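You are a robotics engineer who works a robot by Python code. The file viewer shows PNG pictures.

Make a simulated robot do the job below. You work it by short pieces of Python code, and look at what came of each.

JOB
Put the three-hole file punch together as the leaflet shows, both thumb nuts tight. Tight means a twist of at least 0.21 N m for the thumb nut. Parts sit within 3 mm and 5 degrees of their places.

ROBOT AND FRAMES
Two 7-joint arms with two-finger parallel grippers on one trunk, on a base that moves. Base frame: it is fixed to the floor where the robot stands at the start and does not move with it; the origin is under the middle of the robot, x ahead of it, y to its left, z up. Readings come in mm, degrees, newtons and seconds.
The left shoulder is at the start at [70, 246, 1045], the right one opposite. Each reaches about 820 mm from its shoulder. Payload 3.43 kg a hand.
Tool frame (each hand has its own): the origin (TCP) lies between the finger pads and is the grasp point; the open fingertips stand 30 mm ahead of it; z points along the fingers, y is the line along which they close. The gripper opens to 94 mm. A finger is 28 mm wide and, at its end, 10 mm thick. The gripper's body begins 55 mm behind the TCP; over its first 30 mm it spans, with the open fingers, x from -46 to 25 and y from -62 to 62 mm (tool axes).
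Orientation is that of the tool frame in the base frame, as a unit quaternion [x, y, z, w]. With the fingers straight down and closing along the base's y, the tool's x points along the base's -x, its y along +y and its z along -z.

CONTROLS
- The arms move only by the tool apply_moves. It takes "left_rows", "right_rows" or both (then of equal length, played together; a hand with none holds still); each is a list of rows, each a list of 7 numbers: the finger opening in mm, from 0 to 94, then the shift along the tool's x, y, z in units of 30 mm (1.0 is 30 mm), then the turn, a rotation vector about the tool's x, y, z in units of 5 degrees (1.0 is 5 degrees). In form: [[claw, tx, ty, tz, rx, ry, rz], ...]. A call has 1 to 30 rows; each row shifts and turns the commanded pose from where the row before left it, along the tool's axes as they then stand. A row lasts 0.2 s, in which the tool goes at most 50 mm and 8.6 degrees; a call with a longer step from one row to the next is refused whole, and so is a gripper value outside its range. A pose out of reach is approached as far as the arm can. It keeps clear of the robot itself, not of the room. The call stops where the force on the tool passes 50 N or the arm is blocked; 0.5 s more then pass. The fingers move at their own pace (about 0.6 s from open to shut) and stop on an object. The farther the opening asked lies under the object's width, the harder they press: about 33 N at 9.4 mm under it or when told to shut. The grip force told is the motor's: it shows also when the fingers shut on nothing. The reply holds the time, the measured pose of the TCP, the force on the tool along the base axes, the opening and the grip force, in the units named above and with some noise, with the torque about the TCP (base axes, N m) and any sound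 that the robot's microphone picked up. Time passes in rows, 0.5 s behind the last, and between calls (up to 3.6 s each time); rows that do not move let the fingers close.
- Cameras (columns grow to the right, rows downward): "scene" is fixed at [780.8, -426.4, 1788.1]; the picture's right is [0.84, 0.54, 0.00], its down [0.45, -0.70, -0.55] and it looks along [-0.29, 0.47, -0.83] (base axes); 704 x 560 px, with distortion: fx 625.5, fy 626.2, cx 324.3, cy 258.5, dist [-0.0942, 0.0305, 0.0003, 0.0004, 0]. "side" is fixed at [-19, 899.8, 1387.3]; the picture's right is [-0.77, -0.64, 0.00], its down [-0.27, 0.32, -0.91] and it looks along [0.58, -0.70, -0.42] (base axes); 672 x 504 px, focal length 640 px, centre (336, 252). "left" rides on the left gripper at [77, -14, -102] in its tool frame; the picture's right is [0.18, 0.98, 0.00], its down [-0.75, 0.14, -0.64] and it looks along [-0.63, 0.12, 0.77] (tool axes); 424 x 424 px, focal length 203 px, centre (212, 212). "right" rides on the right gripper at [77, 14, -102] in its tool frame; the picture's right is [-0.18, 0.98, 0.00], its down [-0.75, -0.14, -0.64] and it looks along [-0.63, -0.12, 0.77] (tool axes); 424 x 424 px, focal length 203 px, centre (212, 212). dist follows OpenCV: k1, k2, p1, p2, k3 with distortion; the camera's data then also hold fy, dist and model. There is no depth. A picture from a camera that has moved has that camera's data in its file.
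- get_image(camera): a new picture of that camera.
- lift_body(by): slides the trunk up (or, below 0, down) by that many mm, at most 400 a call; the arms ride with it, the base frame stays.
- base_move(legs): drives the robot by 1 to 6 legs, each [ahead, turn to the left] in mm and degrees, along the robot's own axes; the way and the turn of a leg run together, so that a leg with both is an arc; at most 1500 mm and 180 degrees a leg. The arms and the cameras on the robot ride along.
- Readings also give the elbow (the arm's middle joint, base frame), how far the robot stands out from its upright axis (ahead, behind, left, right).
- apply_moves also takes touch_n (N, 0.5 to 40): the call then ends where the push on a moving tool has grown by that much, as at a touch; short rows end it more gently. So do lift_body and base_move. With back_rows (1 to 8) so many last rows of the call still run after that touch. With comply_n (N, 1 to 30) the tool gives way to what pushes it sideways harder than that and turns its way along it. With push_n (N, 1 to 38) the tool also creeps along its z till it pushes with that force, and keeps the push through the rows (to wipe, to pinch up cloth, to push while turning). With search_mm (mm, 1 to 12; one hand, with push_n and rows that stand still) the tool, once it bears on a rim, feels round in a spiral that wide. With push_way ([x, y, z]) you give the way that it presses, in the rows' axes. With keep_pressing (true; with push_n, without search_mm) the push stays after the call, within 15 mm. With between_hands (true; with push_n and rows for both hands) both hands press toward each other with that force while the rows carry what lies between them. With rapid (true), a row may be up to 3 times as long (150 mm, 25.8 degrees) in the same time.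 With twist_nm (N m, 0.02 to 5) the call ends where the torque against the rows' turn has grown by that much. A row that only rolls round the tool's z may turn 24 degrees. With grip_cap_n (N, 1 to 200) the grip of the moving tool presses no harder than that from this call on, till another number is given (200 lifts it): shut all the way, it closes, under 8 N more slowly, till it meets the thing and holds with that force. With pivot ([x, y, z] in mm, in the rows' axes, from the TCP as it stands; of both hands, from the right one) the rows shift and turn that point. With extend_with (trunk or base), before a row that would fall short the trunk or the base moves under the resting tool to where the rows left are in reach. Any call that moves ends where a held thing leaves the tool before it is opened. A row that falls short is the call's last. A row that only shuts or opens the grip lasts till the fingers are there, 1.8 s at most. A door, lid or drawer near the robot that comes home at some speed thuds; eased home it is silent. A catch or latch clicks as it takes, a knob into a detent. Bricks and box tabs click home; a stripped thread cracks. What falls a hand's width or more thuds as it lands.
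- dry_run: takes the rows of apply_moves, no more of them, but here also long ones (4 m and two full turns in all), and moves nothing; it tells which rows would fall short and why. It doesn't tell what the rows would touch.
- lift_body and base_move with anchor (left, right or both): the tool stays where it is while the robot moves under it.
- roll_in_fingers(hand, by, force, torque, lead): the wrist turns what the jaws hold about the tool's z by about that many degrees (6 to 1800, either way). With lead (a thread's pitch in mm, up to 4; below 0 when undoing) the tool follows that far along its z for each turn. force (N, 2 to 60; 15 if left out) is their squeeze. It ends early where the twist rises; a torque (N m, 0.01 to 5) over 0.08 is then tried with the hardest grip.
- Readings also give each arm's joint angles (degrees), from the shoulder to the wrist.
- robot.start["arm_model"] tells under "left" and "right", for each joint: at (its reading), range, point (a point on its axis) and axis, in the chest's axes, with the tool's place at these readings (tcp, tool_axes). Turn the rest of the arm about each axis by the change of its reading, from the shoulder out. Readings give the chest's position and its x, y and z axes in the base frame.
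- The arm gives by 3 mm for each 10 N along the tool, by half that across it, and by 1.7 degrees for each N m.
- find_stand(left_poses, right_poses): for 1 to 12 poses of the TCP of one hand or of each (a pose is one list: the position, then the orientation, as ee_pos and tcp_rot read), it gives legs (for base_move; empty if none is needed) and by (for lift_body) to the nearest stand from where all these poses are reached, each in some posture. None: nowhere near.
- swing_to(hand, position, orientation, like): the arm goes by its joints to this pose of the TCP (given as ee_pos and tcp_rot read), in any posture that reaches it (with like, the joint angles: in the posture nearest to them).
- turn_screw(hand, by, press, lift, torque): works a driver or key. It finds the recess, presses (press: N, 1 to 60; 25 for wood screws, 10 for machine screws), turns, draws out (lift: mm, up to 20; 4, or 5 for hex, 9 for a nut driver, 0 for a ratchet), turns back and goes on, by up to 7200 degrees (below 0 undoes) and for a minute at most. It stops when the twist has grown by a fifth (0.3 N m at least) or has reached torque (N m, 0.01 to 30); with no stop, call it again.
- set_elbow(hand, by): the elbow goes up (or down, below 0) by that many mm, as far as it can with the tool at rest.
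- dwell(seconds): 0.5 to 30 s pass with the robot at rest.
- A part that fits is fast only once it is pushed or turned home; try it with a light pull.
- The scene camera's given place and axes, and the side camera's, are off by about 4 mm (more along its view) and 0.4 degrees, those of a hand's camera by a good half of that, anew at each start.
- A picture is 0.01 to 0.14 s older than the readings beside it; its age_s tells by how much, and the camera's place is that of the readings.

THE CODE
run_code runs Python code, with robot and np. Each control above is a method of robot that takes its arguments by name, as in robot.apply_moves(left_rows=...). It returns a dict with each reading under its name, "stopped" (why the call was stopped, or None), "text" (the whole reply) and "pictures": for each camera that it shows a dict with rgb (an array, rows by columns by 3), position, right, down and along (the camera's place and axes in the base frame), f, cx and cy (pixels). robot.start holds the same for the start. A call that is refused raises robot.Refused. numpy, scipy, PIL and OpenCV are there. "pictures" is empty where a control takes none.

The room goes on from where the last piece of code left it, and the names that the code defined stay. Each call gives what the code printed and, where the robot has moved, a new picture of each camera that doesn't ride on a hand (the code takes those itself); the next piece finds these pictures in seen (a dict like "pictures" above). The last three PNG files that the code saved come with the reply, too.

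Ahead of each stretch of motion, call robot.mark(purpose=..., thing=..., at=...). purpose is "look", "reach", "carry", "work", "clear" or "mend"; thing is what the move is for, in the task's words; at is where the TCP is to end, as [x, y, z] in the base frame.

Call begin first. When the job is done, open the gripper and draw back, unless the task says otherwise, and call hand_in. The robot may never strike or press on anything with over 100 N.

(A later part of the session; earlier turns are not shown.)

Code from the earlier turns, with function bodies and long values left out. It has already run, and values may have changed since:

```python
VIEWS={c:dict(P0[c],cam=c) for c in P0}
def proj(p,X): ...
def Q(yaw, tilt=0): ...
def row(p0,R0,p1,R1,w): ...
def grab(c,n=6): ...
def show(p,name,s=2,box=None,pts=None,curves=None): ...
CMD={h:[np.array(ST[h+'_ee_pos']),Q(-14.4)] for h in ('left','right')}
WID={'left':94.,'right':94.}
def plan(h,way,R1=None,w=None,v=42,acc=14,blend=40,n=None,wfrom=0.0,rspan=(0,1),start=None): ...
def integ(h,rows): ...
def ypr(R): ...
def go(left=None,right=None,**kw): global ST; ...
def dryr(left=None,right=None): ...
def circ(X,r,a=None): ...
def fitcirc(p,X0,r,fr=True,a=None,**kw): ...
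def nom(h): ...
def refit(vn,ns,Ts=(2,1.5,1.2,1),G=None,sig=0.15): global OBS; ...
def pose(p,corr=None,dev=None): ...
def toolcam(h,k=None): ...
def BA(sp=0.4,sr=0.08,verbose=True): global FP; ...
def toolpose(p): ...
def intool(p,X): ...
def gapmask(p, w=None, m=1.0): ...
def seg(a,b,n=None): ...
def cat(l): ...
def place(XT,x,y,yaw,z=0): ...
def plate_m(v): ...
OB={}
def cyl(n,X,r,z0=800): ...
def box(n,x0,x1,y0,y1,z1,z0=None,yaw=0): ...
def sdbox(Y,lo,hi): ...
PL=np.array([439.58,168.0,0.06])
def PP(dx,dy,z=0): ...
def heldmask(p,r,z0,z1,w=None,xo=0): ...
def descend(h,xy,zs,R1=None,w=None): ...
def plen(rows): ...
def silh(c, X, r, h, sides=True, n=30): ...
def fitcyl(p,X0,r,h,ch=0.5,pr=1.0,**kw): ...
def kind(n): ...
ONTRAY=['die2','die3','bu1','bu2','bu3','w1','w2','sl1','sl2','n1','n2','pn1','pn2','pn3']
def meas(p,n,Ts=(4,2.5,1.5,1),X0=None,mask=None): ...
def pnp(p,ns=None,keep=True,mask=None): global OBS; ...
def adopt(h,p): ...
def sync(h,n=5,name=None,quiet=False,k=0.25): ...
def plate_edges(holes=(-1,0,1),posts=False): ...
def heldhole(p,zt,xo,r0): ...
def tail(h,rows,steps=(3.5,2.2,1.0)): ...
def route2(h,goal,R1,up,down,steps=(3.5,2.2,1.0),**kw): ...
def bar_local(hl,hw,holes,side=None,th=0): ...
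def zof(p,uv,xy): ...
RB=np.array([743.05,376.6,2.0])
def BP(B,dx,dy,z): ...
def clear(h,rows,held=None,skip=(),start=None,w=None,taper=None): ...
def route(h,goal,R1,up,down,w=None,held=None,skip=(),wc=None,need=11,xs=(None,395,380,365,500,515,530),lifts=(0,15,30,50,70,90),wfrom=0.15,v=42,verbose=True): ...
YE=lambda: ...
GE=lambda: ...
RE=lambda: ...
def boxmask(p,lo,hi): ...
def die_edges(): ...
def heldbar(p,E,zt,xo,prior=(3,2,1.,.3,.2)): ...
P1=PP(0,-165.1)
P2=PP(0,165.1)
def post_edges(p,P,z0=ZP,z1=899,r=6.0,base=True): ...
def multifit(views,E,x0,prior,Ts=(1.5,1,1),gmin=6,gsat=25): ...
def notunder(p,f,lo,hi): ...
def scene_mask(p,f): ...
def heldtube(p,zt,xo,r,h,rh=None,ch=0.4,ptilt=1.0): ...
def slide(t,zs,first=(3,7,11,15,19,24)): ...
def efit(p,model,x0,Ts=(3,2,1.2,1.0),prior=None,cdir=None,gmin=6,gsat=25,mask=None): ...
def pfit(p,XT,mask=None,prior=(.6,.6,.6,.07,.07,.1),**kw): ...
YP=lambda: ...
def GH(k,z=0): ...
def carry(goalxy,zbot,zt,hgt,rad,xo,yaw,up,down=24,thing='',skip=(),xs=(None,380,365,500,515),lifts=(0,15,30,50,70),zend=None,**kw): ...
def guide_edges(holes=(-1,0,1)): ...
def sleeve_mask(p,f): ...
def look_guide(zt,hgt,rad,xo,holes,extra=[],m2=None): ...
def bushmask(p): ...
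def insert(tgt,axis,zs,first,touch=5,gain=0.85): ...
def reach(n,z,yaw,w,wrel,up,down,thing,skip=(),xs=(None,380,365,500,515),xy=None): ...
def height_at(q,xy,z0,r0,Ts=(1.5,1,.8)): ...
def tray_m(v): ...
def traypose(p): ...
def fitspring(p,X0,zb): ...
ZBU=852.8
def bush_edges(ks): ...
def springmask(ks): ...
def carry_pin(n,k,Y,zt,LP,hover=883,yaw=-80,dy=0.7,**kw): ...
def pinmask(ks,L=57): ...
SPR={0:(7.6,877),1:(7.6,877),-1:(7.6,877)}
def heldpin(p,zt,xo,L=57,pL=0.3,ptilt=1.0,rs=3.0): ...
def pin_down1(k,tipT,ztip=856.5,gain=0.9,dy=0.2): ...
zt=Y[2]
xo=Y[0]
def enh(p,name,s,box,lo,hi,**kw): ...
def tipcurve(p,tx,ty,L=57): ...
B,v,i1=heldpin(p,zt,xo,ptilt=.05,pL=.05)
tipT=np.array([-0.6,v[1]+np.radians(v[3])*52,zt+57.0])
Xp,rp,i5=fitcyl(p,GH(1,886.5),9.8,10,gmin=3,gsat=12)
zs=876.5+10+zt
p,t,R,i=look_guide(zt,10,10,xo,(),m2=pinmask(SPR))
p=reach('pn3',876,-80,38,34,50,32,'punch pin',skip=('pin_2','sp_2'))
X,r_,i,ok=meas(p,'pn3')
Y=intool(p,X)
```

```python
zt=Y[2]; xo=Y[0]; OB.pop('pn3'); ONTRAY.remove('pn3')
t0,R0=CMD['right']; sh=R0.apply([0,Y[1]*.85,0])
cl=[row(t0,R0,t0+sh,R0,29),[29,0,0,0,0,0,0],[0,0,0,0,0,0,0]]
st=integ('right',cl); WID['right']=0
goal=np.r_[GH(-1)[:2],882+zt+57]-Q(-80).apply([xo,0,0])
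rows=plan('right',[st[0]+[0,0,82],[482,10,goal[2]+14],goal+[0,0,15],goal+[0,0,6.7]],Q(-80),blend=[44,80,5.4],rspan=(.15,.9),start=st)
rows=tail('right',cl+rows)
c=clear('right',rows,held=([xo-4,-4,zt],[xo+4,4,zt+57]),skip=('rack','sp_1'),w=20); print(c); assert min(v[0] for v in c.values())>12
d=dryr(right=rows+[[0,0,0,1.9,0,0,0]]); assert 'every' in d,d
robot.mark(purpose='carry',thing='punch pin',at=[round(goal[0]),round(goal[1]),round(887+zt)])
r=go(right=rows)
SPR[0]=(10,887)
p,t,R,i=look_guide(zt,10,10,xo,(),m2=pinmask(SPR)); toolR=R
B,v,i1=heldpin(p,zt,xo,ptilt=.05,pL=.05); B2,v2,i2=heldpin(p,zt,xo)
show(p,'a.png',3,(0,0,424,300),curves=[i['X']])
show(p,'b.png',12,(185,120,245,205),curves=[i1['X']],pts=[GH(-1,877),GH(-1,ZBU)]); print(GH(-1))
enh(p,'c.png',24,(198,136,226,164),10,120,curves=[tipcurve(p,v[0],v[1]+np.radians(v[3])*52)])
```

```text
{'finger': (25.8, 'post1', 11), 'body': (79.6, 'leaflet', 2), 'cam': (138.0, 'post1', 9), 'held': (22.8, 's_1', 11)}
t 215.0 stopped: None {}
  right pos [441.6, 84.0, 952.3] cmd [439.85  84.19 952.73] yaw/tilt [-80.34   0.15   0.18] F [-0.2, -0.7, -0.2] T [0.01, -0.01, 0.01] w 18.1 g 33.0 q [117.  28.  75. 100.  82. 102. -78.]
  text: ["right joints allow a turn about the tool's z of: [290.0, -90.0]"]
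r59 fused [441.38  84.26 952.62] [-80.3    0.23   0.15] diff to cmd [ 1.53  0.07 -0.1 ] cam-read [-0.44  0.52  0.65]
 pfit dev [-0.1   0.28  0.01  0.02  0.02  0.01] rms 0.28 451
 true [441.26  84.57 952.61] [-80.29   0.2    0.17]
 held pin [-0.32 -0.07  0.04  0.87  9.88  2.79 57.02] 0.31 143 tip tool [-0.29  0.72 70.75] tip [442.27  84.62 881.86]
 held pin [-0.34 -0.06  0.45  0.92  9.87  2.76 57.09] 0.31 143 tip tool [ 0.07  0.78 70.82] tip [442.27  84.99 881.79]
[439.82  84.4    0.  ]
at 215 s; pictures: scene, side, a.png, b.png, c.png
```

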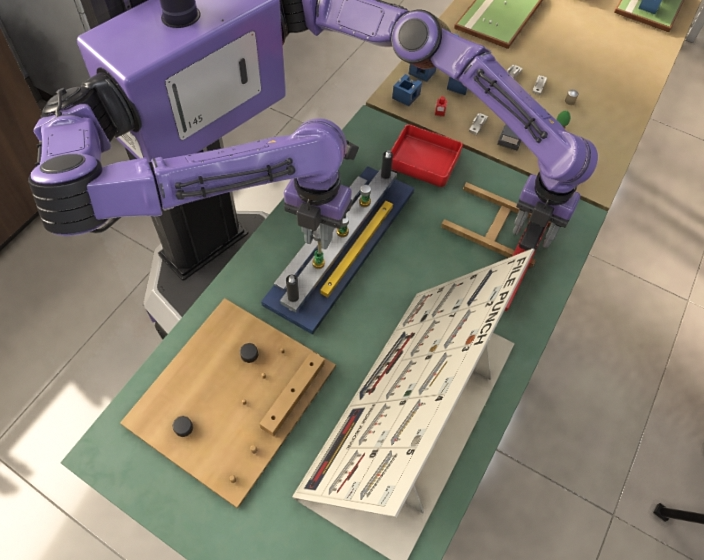

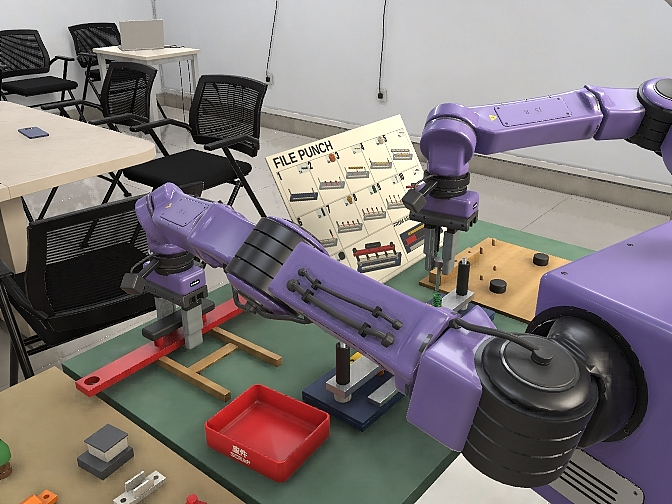

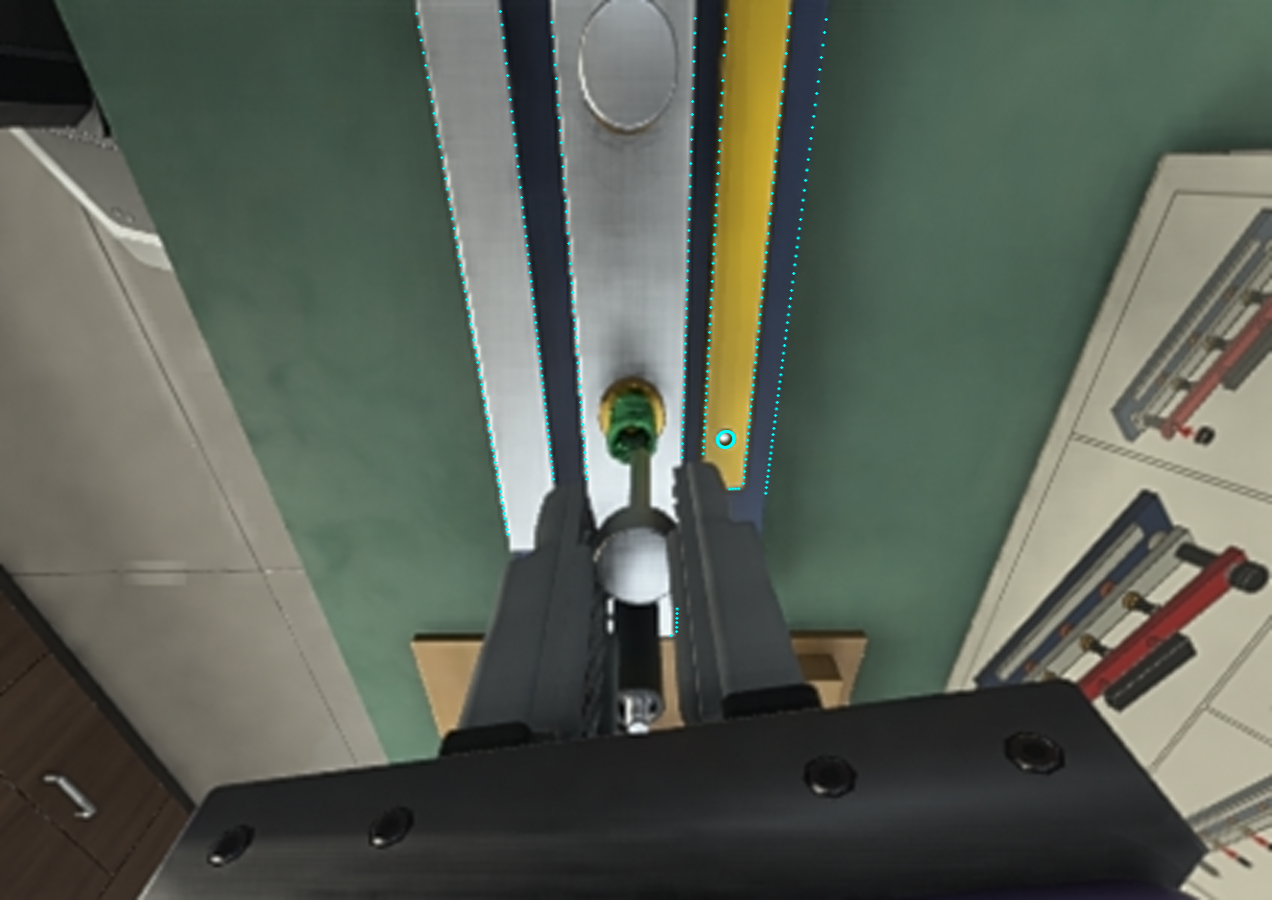

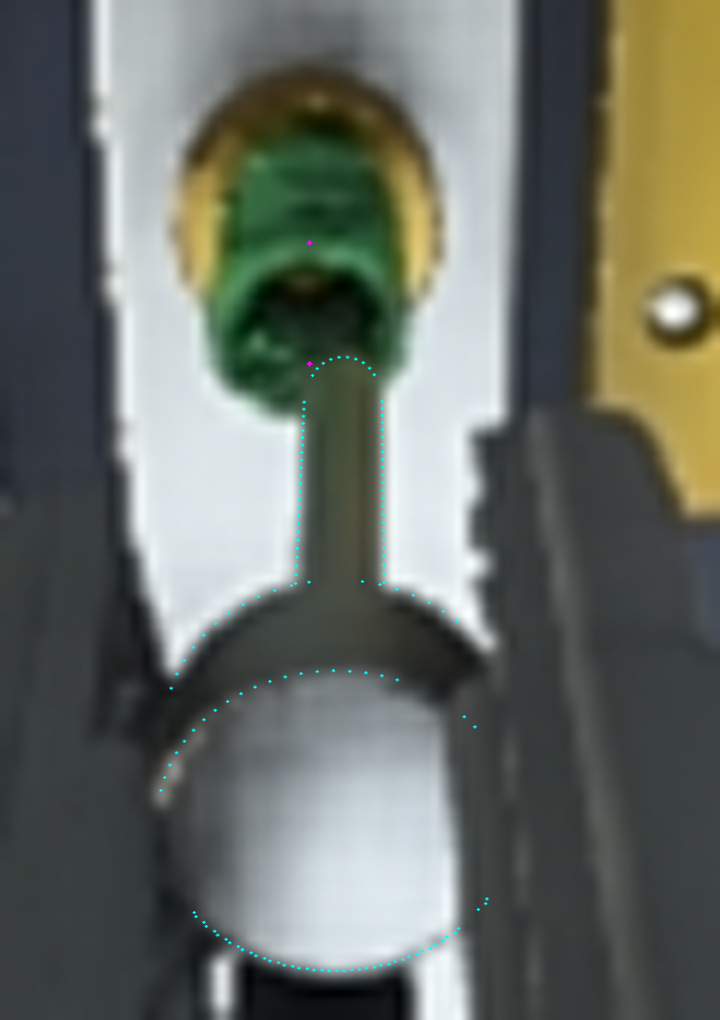

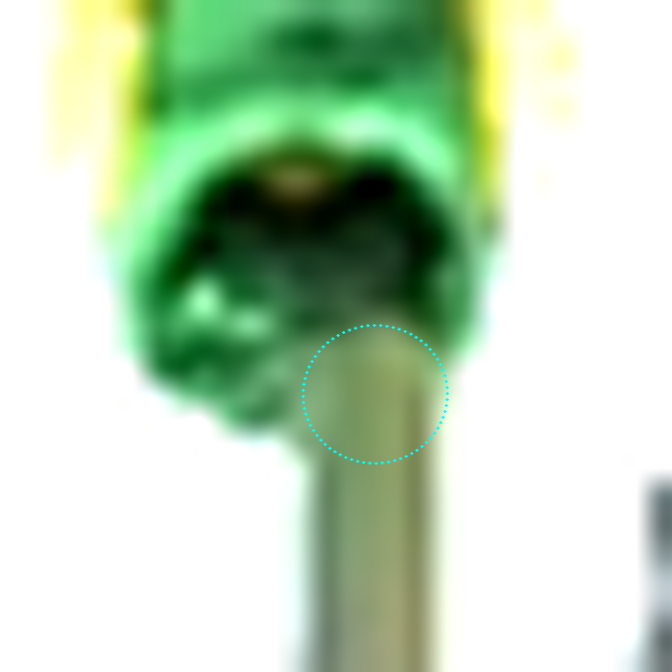

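```python
tipT=np.array([-0.15,0.72,zt+57.0])
r=pin_down1(-1,tipT,gain=.7)
p,t,R,i=look_guide(zt,10,10,xo,(),m2=pinmask(SPR)); toolR=R
print('tip',t+R.apply(tipT),'head',t+R.apply([xo,0,zt]),GH(-1))
Xp,rp,i5=fitcyl(p,GH(0,886.5),9.8,10,gmin=3,gsat=12); print('mid pin head',Xp,rp,i5['rms'],i5['n'])
show(p,'b.png',12,(185,130,245,215),pts=[GH(-1,877),GH(-1,ZBU),t+R.apply([xo,0,zt]),t+R.apply(tipT)])
```

```text
corr [-1.7  -0.11] tip [442.25  84.76 881.88]
t 217.0 stopped: None {}
  right pos [439.4, 83.5, 927.4] cmd [439.56  84.46 927.22] yaw/tilt [-80.34   0.15   0.18] F [-0.9, -0.8, -0.1] T [0.0, 0.0, -0.02] w 18.1 g 32.9 q [115.  28.  74. 101.  80.  99. -76.]
  text: ["right joints allow a turn about the tool's z of: [290.0, -90.0]"]
r60 fused [439.83  84.13 927.96] [-80.32   0.15   0.16] diff to cmd [ 0.27 -0.33  0.73] cam-read [0.85 1.26 1.12]
 pfit dev [-0.17  0.58 -0.36  0.04  0.03  0.02] rms 0.26 409
 true [439.64  84.78 927.54] [-80.3    0.13   0.2 ]
tip [440.53  85.   856.82] head [439.63  85.04 913.82] [439.82  84.4    0.  ]
mid pin head [440.73 166.88 886.5 ] 9.58556823491321 0.232724662245678 52
at 217 s; pictures: scene, side, b.png
```

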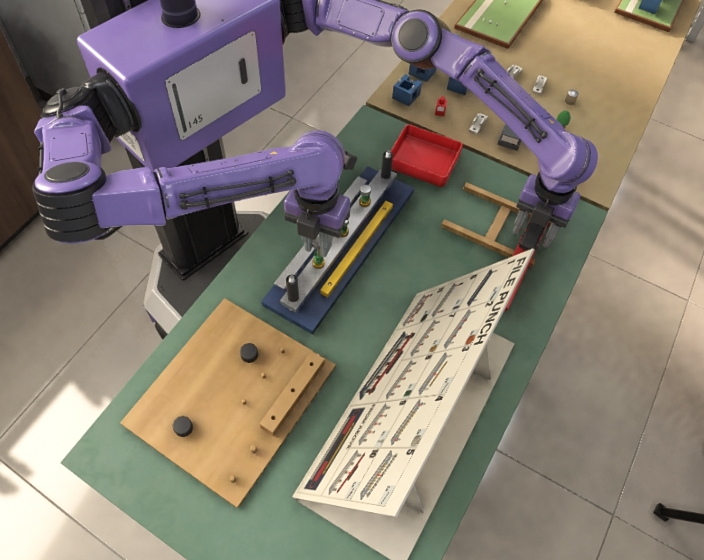

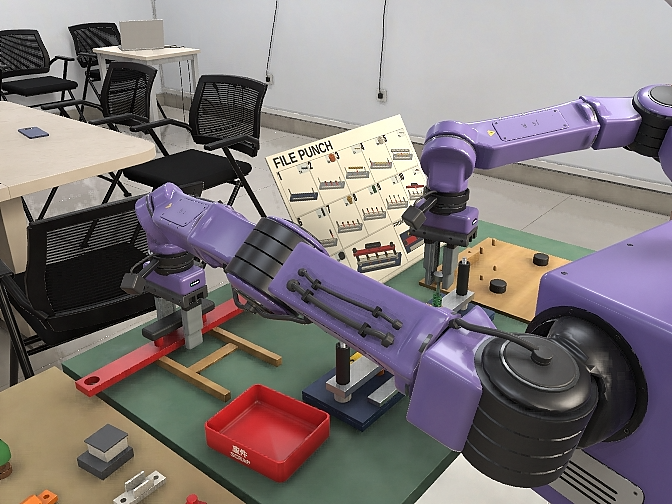

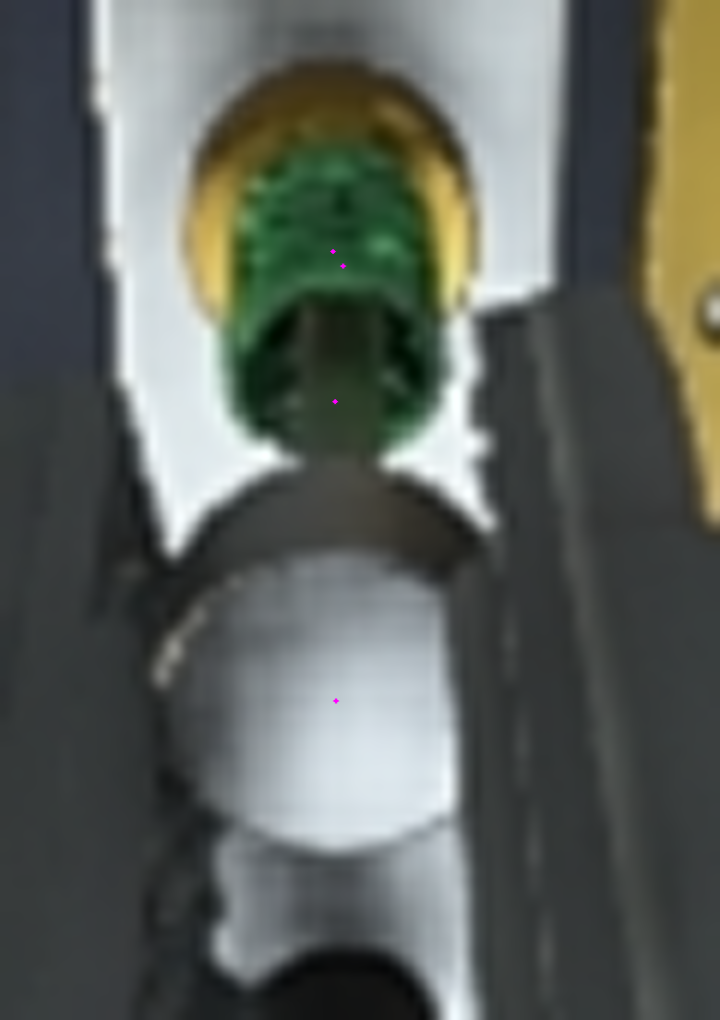

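```python
zs=876.5+10+zt
r=insert(GH(-1)+[0,.15,0],t+R.apply(tipT),zs,(0.7,1.7,3.2,5,7.5),touch=3,gain=.8)
p,t,R,i=look_guide(zt,10,10,xo,(),m2=pinmask(SPR)); toolR=R
print('tip',t+R.apply(tipT),'head',t+R.apply([xo,0,zt]),GH(-1))
show(p,'b.png',12,(185,130,245,215),pts=[GH(-1,877),GH(-1,ZBU),t+R.apply([xo,0,zt]),t+R.apply(tipT)])
```

```text
t 220.1 stopped: stopped in row 13 (right hand): the force on the tool changed by as much as was asked; the commanded pose now lies on the row's line, as far along as the tool got {}
  right pos [440.0, 83.7, 899.8] cmd [440.   83.7 899.8] yaw/tilt [-80.34   0.15   0.18] F [-0.2, -0.5, 0.1] T [0.01, 0.0, -0.03] w 18.1 g 32.8 q [112.  29.  73. 102.  79.  96. -74.]
  text: ["right joints allow a turn about the tool's z of: [250.0, -90.0]", "stopped in row 13 (right hand): the force on the tool changed by as much as was asked; the commanded pose now lies on the row's line, as far along as the tool got"]
 seat expected 900.2
r61 fused [439.91  84.04 899.53] [-80.3    0.12   0.11] diff to cmd [-0.09  0.34 -0.27] cam-read [-0.18  0.68 -0.54]
 pfit dev [-0.63  0.    0.64 -0.    0.04  0.02] rms 0.24 311
 true [439.24  84.04 900.17] [-80.28   0.08   0.11]
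tip [440.08  84.15 829.44] head [439.22  84.28 886.44] [439.82  84.4    0.  ]
at 220 s; pictures: scene, side, b.png
```

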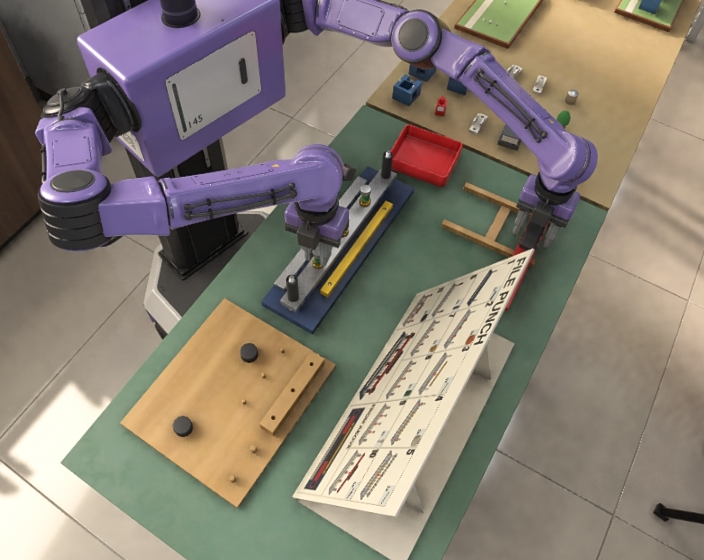

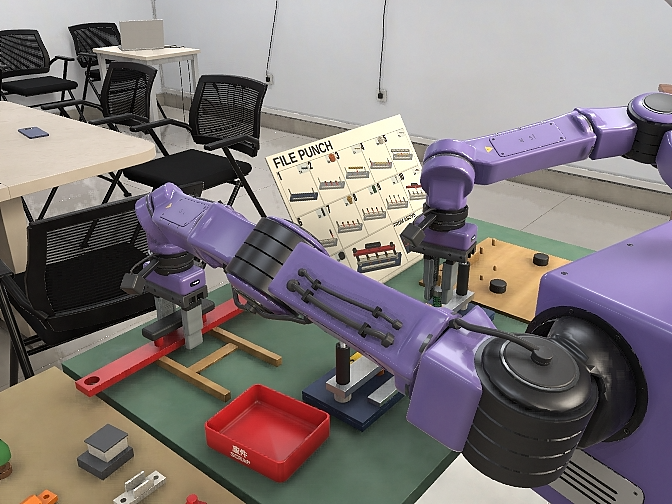

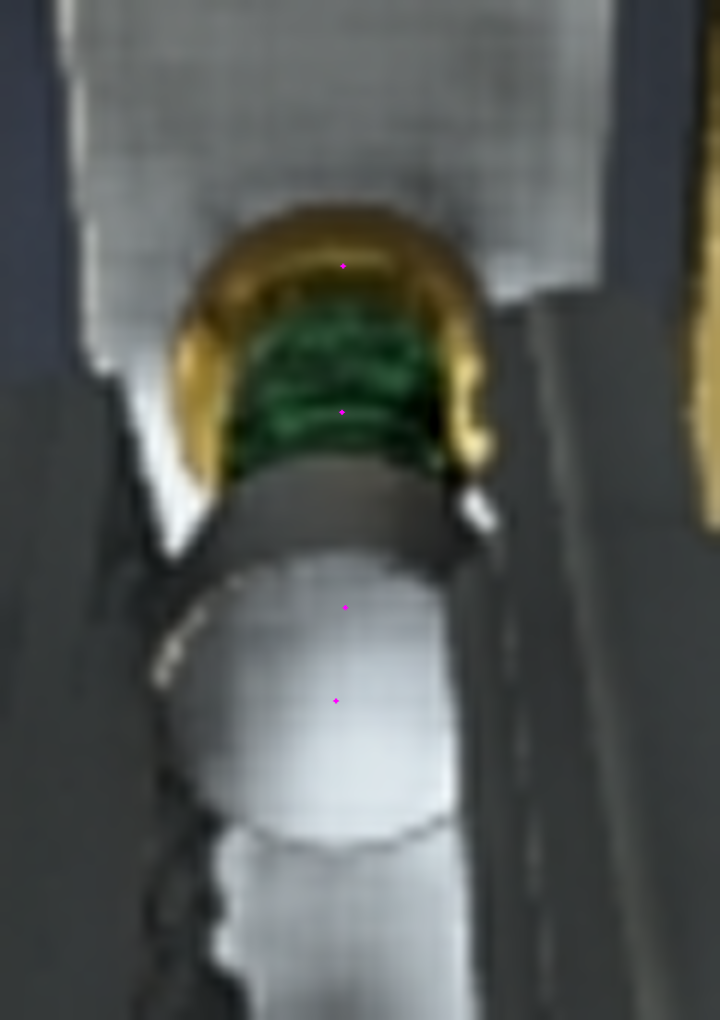

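```python
cyl('pin_1',GH(-1,887),10,876); SPR[-1]=(10,887)
p=reach('n2',841,-80,48,34,52,36,'thumb nut',skip=('pin_1','sp_1'))
X,r_,i,ok=meas(p,'n2'); Y=intool(p,X); print(X,r_,ok,Y)
show(p,'b.png',10,(180,140,250,220),pts=[X]); pN2=p; YN2=Y
```

```text
route 442 14 rows {'finger': (19.0, 'post1', 4), 'body': (61.2, 'post1', 0), 'cam': (101.6, 'pin_2', 0)} [[439.0, 84.0, 952.0], [425.0, -96.0, 967.0], [411.0, -277.0, 877.0], [411.0, -277.0, 848.0]]
{'finger': (17.3, 'b_1', 0), 'body': (51.2, 'post1', 0), 'cam': (91.3, 'pin_2', 0)}
t 224.2 stopped: None {}
  right pos [411.1, -275.7, 840.8] cmd [ 411.   -276.64  841.  ] yaw/tilt [-80.18  -0.15  -0.18] F [-0.1, 0.2, -0.5] T [0.0, -0.01, 0.02] w 48.2 g 0.0 q [ 117.   64.   52.   89.   74.   93. -122.]
  text: ["right joints allow a turn about the tool's z of: [300.0, -50.0]"]
r62 fused [ 410.59 -275.88  840.97] [-80.23  -0.22  -0.13] diff to cmd [-0.41  0.77 -0.03] cam-read [-1.03 -0.36  0.35]
 pnp dev [-0.36 -0.49  0.29 -0.03  0.02 -0.01] [('n2', np.float64(15.0), [0.0, 0.0])]
 true [ 410.19 -276.42  841.31] [-80.25  -0.24  -0.16]
[ 411.03 -276.6   822.69] 14.958179151080888 True [-0.28  0.88 18.62]
at 224 s; pictures: scene, side, a.png, b.png
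```

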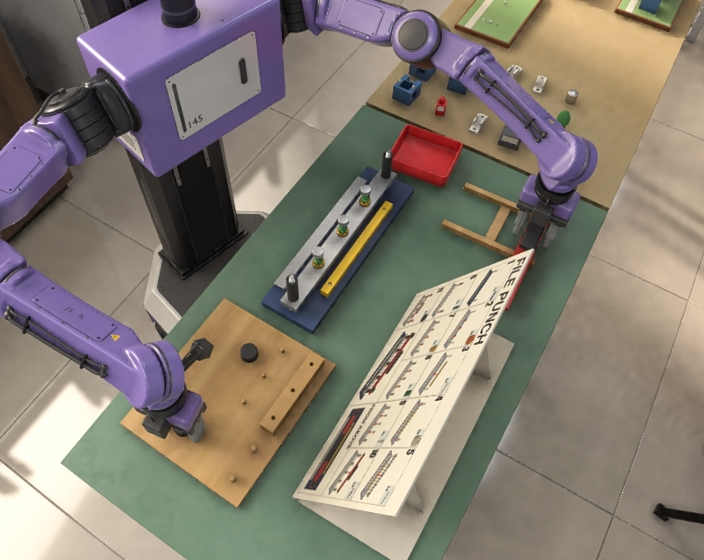

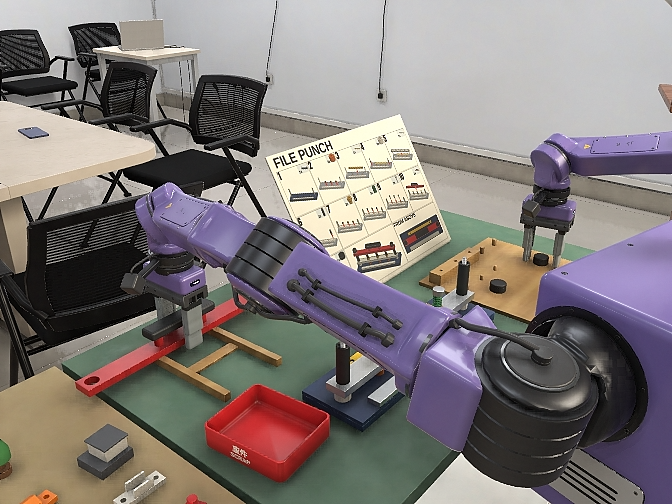

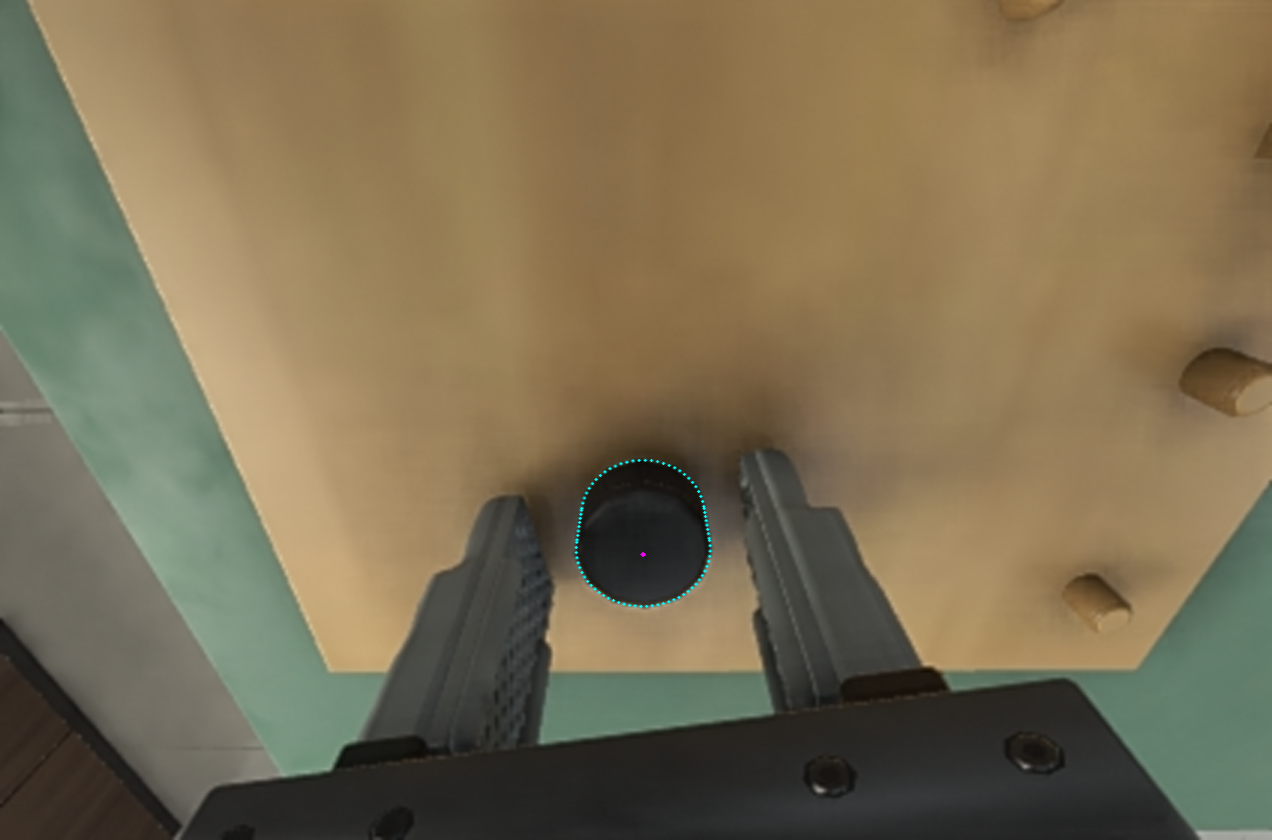

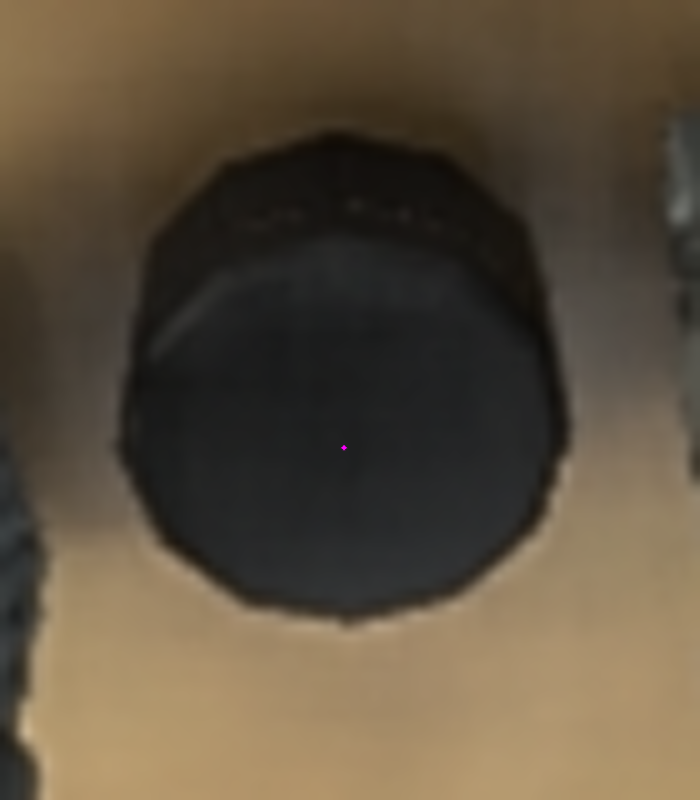

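```python
sc0=grab('scene',10); sd0=grab('side',10)
pl=sync('left'); print(CMD['left'][0],ypr(CMD['left'][1]),RB)
show(pl,'a.png',3); show(sc0,'b.png',5,(250,130,440,340))
```

```text
l63 fused [743.24 378.22 843.05] [-88.05   0.06   0.06] diff to cmd [-0.15 -0.09 -0.11] cam-read [0.07 0.24 0.5 ]
[743.24 378.22 843.05] [-88.02   0.03   0.02] [743.05 376.6    2.  ]
at 224 s; pictures: a.png, b.png
```

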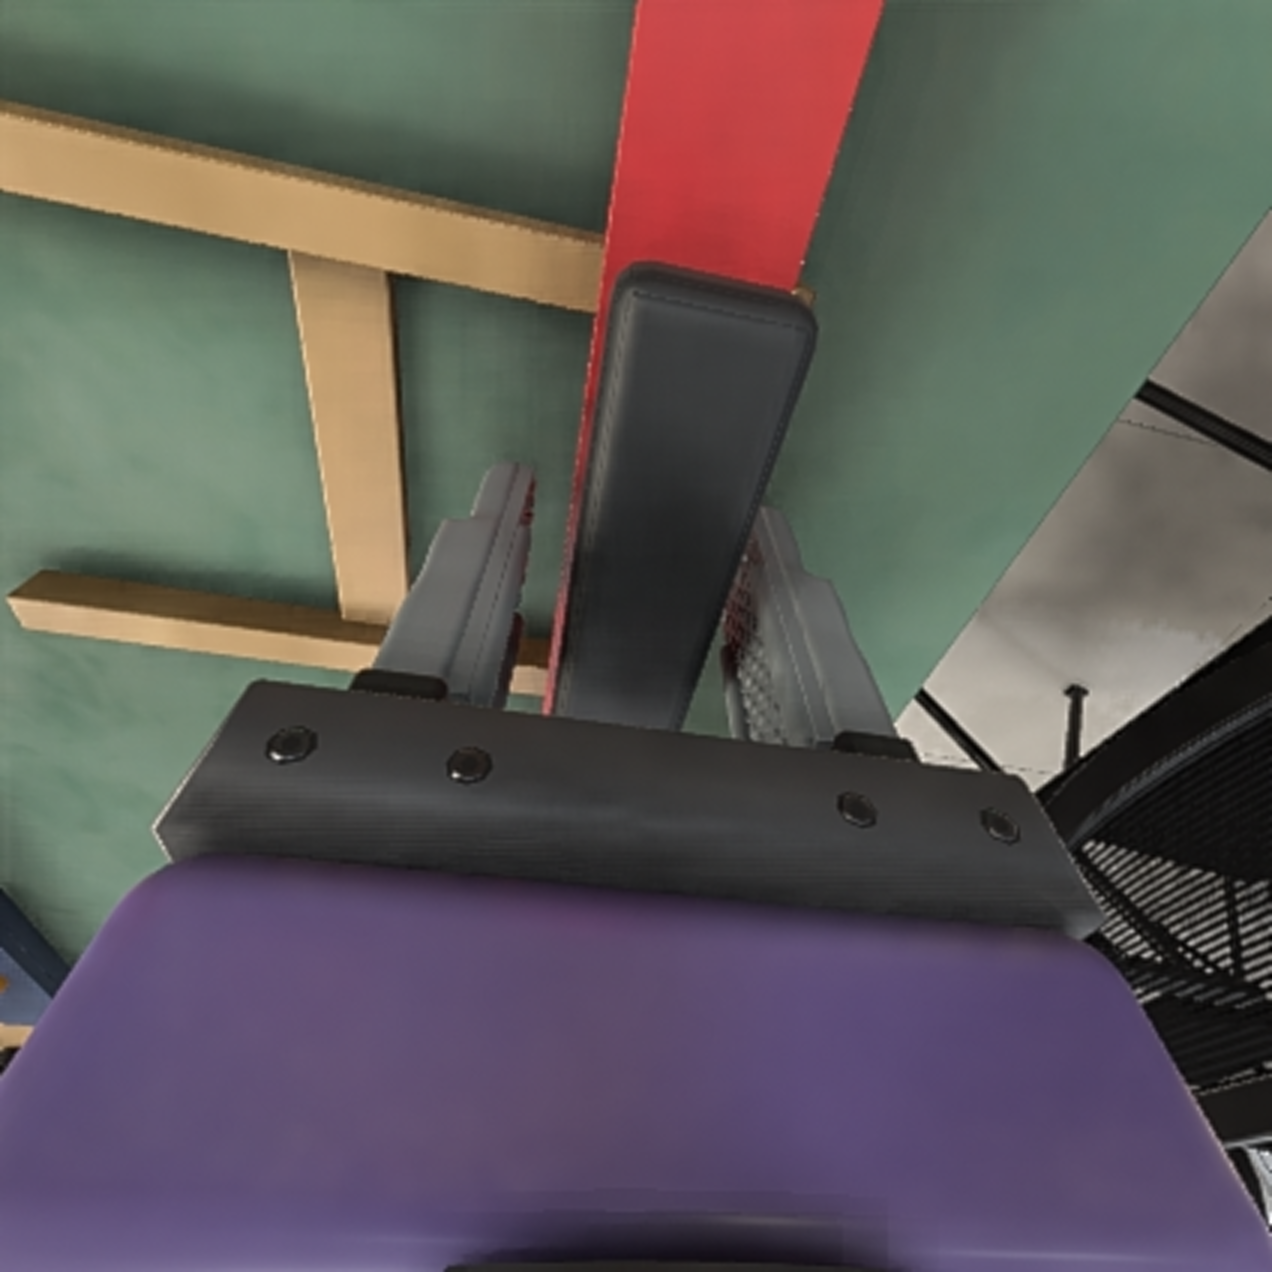

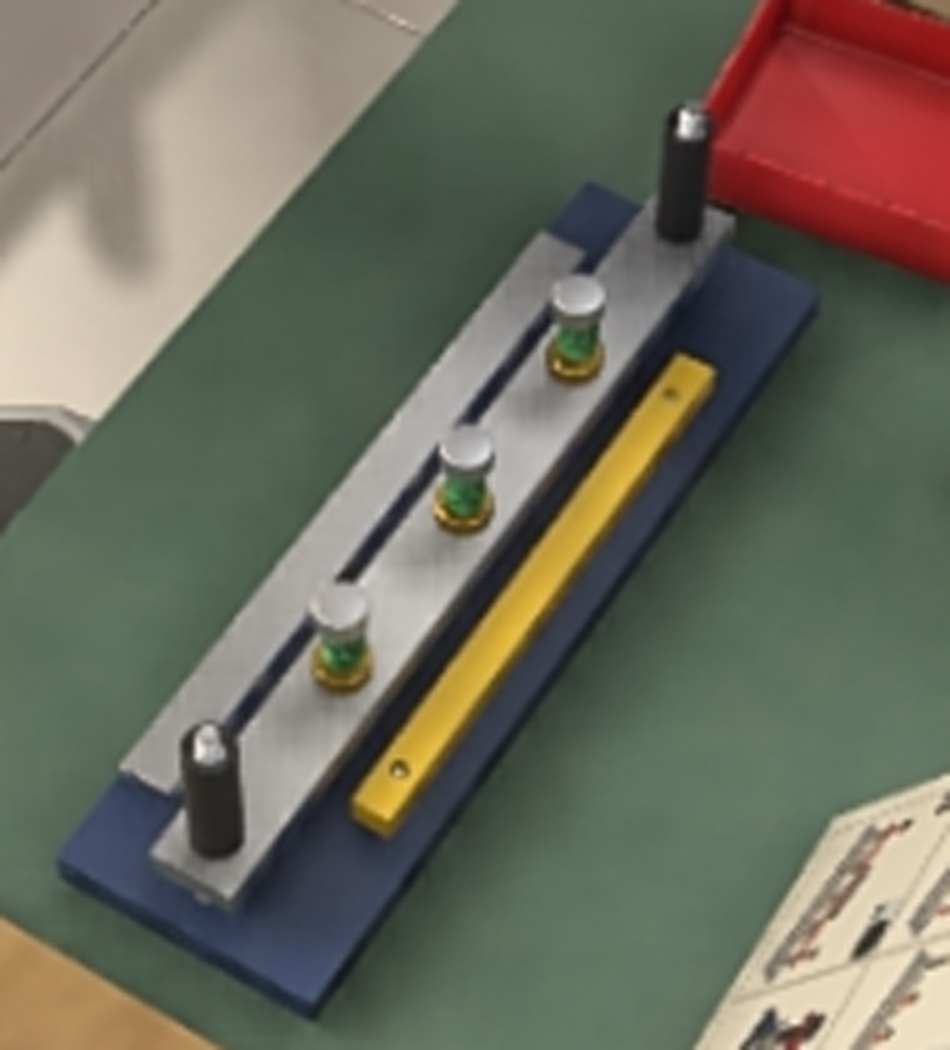

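```python
out=[]
for nm in list(VIEWS)[-30:]:
    q=VIEWS[nm]
    if q['cam']!='right': continue
    Rq,c=pose(q)
    for k,P_ in (('P1',P1),('P2',P2)):
        X=np.r_[P_[:2],904.3]; 
        if (X-c)@Rq[:,2]<30: continue
        uv=proj(q,X)
        if (uv>6).all() and (uv<418).all() and gapmask(q)(X[None],uv)[0]>0:
            Xf,rf,i=fitcyl(q,X,9.7,60,gmin=3,gsat=12,mask=gapmask(q))
            print(nm,k,'cam',c.round(),'uv',uv.round(),Xf[:2],round(rf,2),round(i['rms'],2),i['n'],'dev' in q)
q=VIEWS['r51']; Xf,rf,i=fitcirc(q,np.r_[P2[:2],904.0],9.7,gmin=3,gsat=12); print(Xf,rf,i['rms'],i['n'])
show(q,'a.png',14,(180,0,240,55),curves=[i['X']],pts=[np.r_[P2[:2],912.5]])
q=VIEWS['r59']; show(q,'b.png',14,(190,195,240,255),curves=[circ(np.r_[P1[:2],904.3],9.7)[0]],pts=[np.r_[P1[:2],912.5]])
```

```text
r39 P2 cam [420. 322. 991.] uv [[280.  16.]] [439.27 332.82] 9.93 0.27 58 True
r40 P2 cam [420. 322. 973.] uv [[299.   8.]] [439.25 332.75] 9.87 0.24 57 True
r42 P2 cam [425. 322. 994.] uv [[265.   9.]] [439.34 332.71] 9.89 0.3 60 True
r43 P2 cam [425. 324. 991.] uv [[265.  15.]] [439.45 332.87] 9.99 0.3 60 True
r51 P2 cam [ 442.  325. 1052.] uv [[207.  20.]] [439.72 332.8 ] 9.8 0.13 55 True
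r52 P2 cam [ 439.  325. 1025.] uv [[213.  16.]] [439.49 333.02] 9.81 0.16 47 True
r59 P1 cam [ 441.  158. 1050.] uv [[212. 237.]] [439.21   0.75] 10.05 0.33 26 True
[439.72 332.79 904.  ] 9.787273824089924 0.12516497263385493 55
at 224 s; pictures: a.png, b.png
```

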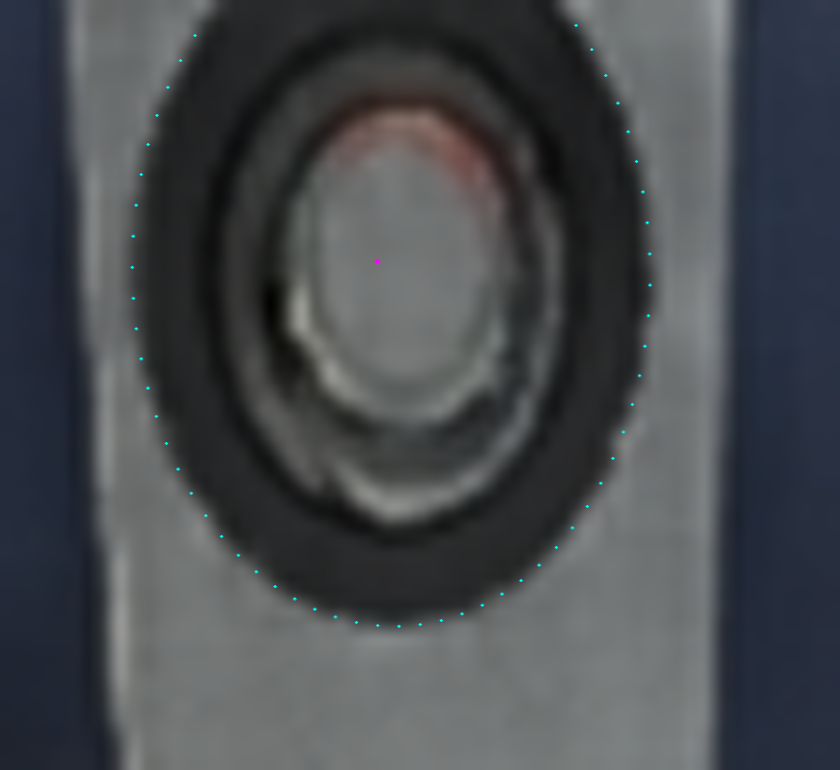

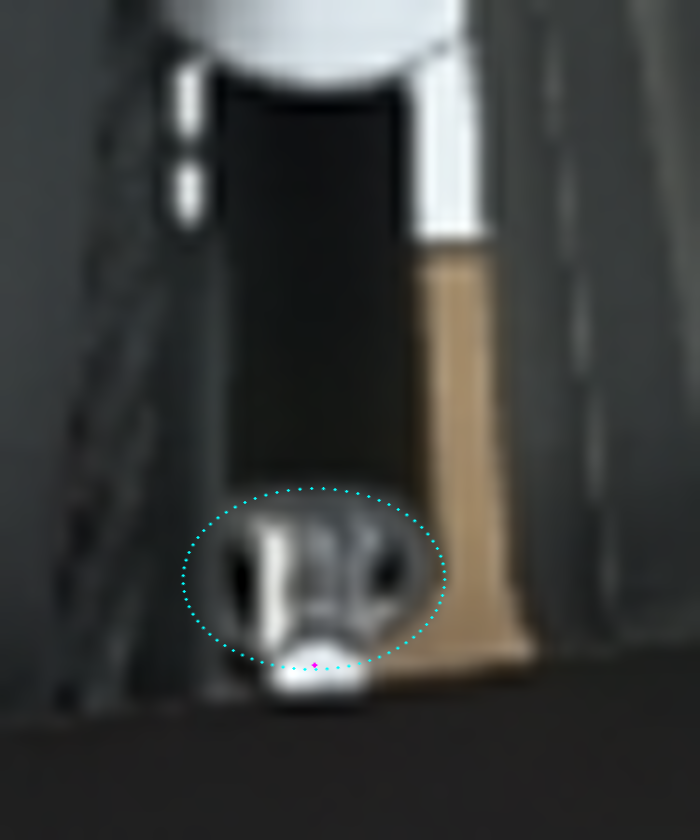

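```python
def RTop(): return cat([seg([17.0,66,0],[17.0,130,0],40),seg([-17.0,-60,0],[-17.0,130,0],110)])
o,Rb,vb,ib=heldbar(pl,RTop(),19.6,-1.5,prior=(.01,3,1,.5,.01))
show(pl,'a.png',4,(150,0,330,260),curves=[ib['X']])
for k in ('red','handle'): OBk=OB.pop(k,None); globals()['OB_'+k]=OBk
t0,R0=CMD['left']; sh=R0.apply([0,vb[1]*.8,0]); print(sh)
cl=[row(t0,R0,t0+sh,R0,42),[0,0,0,0,0,0,0]]
st=integ('left',cl); WID['left']=0
PC=(P1[:2]+P2[:2])/2; Rg=Q(-90+PL[2]); goal=np.r_[PC,911+12+19.6]-Rg.apply([-1.5,0,0])
rowsL=tail('left',cl+plan('left',[st[0]+[0,0,58],[535,300,974],goal+[0,0,32],goal+[0,0,6.7]],Rg,blend=[38,70,14],v=36,acc=11,rspan=(.2,.85),start=st))
WID['left']=50
print(clear('left',rowsL,held=([-184,-17,19],[181,17,32]),w=34,skip=('post1','post2','s_1','s_2')))
print(clear('left',rowsL[:-5],held=([-184,-17,19],[181,17,32]),w=34))
for k in range(1,len(rowsL)+1): print(integ('left',rowsL[:k])[0])
print(dryr(left=rowsL+[[0,0,0,1,0,0,0]]))
```

```text
 held bar [-1.5   0.78 -0.01 19.41  0.  ] 0.24 102 centre [744.08 376.77 823.64] yaw/pitch/roll [ 1.96  0.05 -0.07]
[0.62 0.02 0.  ]
{'finger': (26.5, 'pin_2', 20), 'body': (110.6, 'pin_2', 20), 'cam': (133.7, 'pin_3', 20), 'held': (8.5, 'leaflet', 7)}
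{'finger': (56.0, 'pin_2', 15), 'body': (115.5, 'post2', 11), 'cam': (142.5, 'post2', 13), 'held': (8.5, 'leaflet', 7)}
[743.86 378.24 843.05]
[743.86 378.24 843.05]
[743.86 378.24 850.55]
[743.64 378.16 868.76]
[734.59 374.77 895.57]
[707.21 364.51 913.85]
[675.99 352.82 924.75]
[644.78 341.13 935.65]
[613.57 329.43 946.56]
[582.51 317.15 957.18]
[552.81 300.65 965.7 ]
[525.59 279.36 971.37]
[501.72 253.86 973.99]
[480.73 225.78 974.34]
[460.03 197.48 974.47]
[443.11 174.33 972.88]
[439.58 169.5  956.8 ]
[439.58 169.5  949.3 ]
[439.58 169.5  945.8 ]
[439.58 169.5  943.6 ]
[439.58 169.5  942.6 ]
every row is in reach
at 224 s; pictures: scene, side, a.png
```

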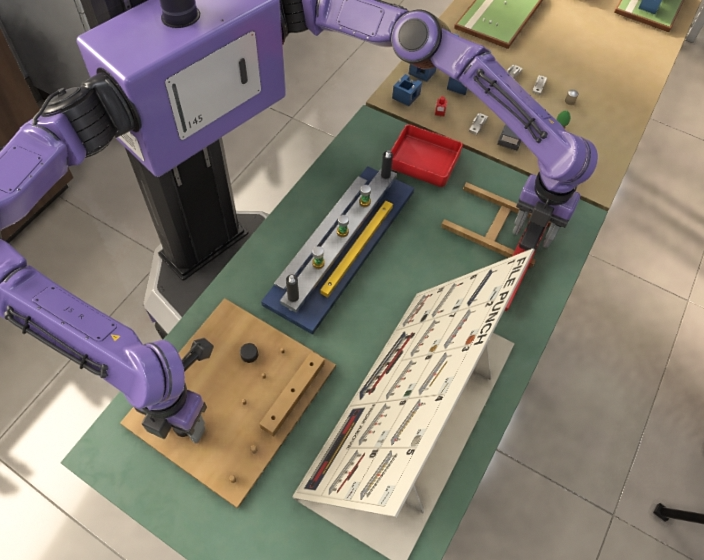

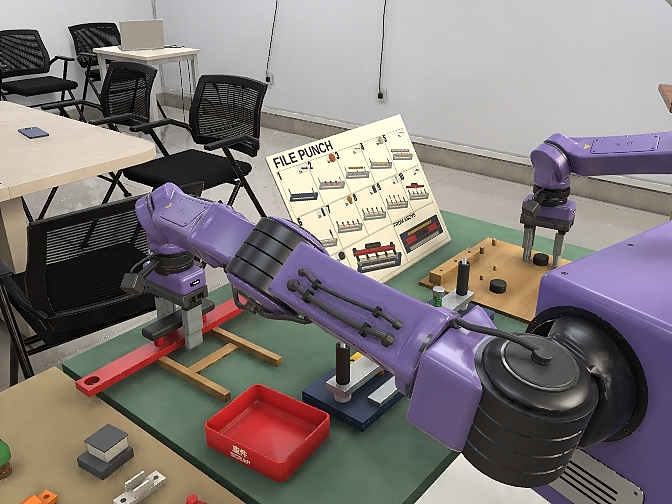

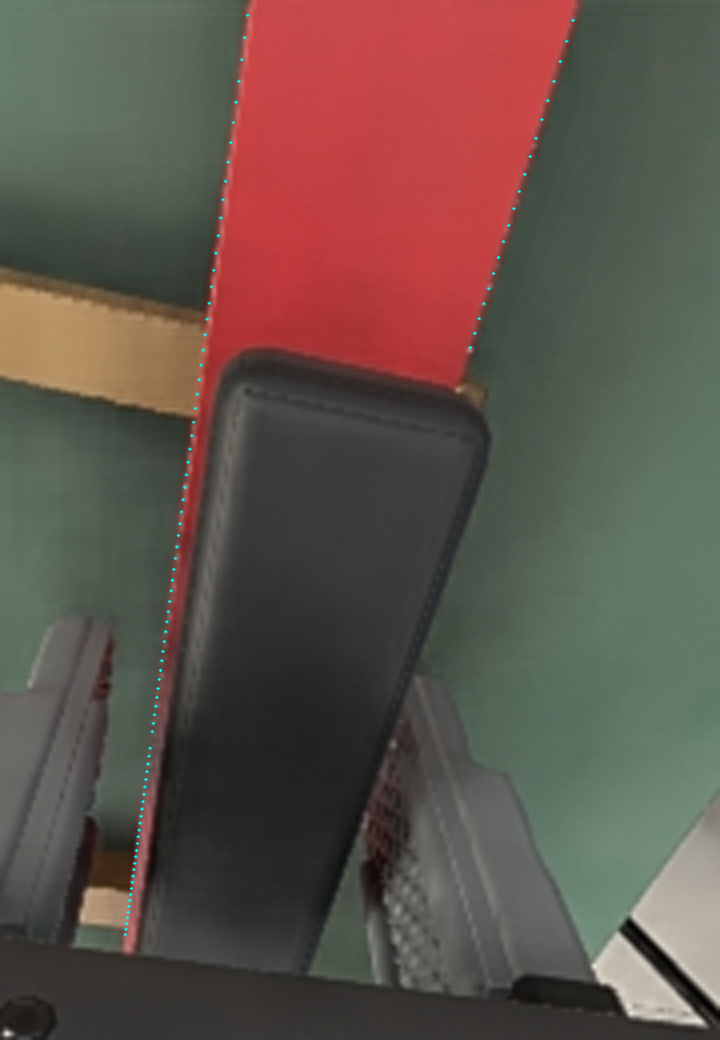

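```python
WID['left']=0
goal=np.r_[PC,912+12+19.5]-Rg.apply([-1.5,0,0])
rowsL=tail('left',cl+plan('left',[st[0]+[0,0,58],[540,352,976],goal+[0,0,32],goal+[0,0,6.7]],Rg,blend=[38,80,14],v=36,acc=11,rspan=(.2,.85),start=st))
WID['left']=50
c=clear('left',rowsL[:-5],held=([-184,-17,19],[181,17,32]),w=34); print(c); assert min(v[0] for v in c.values())>18
d=dryr(left=rowsL+[[0,0,0,1,0,0,0]]); assert 'every' in d,d
robot.mark(purpose='carry',thing='red handle bar',at=[round(goal[0]),round(goal[1]),918])
r=go(left=rowsL,grip_cap_n=200)
pl=sync('left',8); sc=grab('scene',12); sd=grab('side',12)
show(pl,'a.png',3,(0,0,424,300)); show(sc,'b.png',5,(250,130,440,340)); show(sd,'c.png',5,(290,230,490,420))
```

```text
{'finger': (54.8, 'post2', 12), 'body': (116.7, 'post2', 11), 'cam': (142.4, 'post2', 14), 'held': (28.9, 'post2', 16)}
t 229.6 stopped: None {}
  left pos [438.1, 169.5, 942.9] cmd [439.58 169.5  943.5 ] yaw/tilt [-89.76  -0.16   0.16] F [0.5, 0.1, -4.8] T [0.0, 0.01, -0.04] w 34.0 g 32.9 q [144.   8.  46. 101. -14. -74.   1.]
  text: ["left joints allow a turn about the tool's z of: [240.0, -130.0]"]
l64 fused [439.13 168.89 942.77] [-89.79  -0.16   0.14] diff to cmd [-0.45 -0.61 -0.73] cam-read [ 2.05 -1.21 -0.26]
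at 230 s; pictures: scene, side, a.png, b.png, c.png
```

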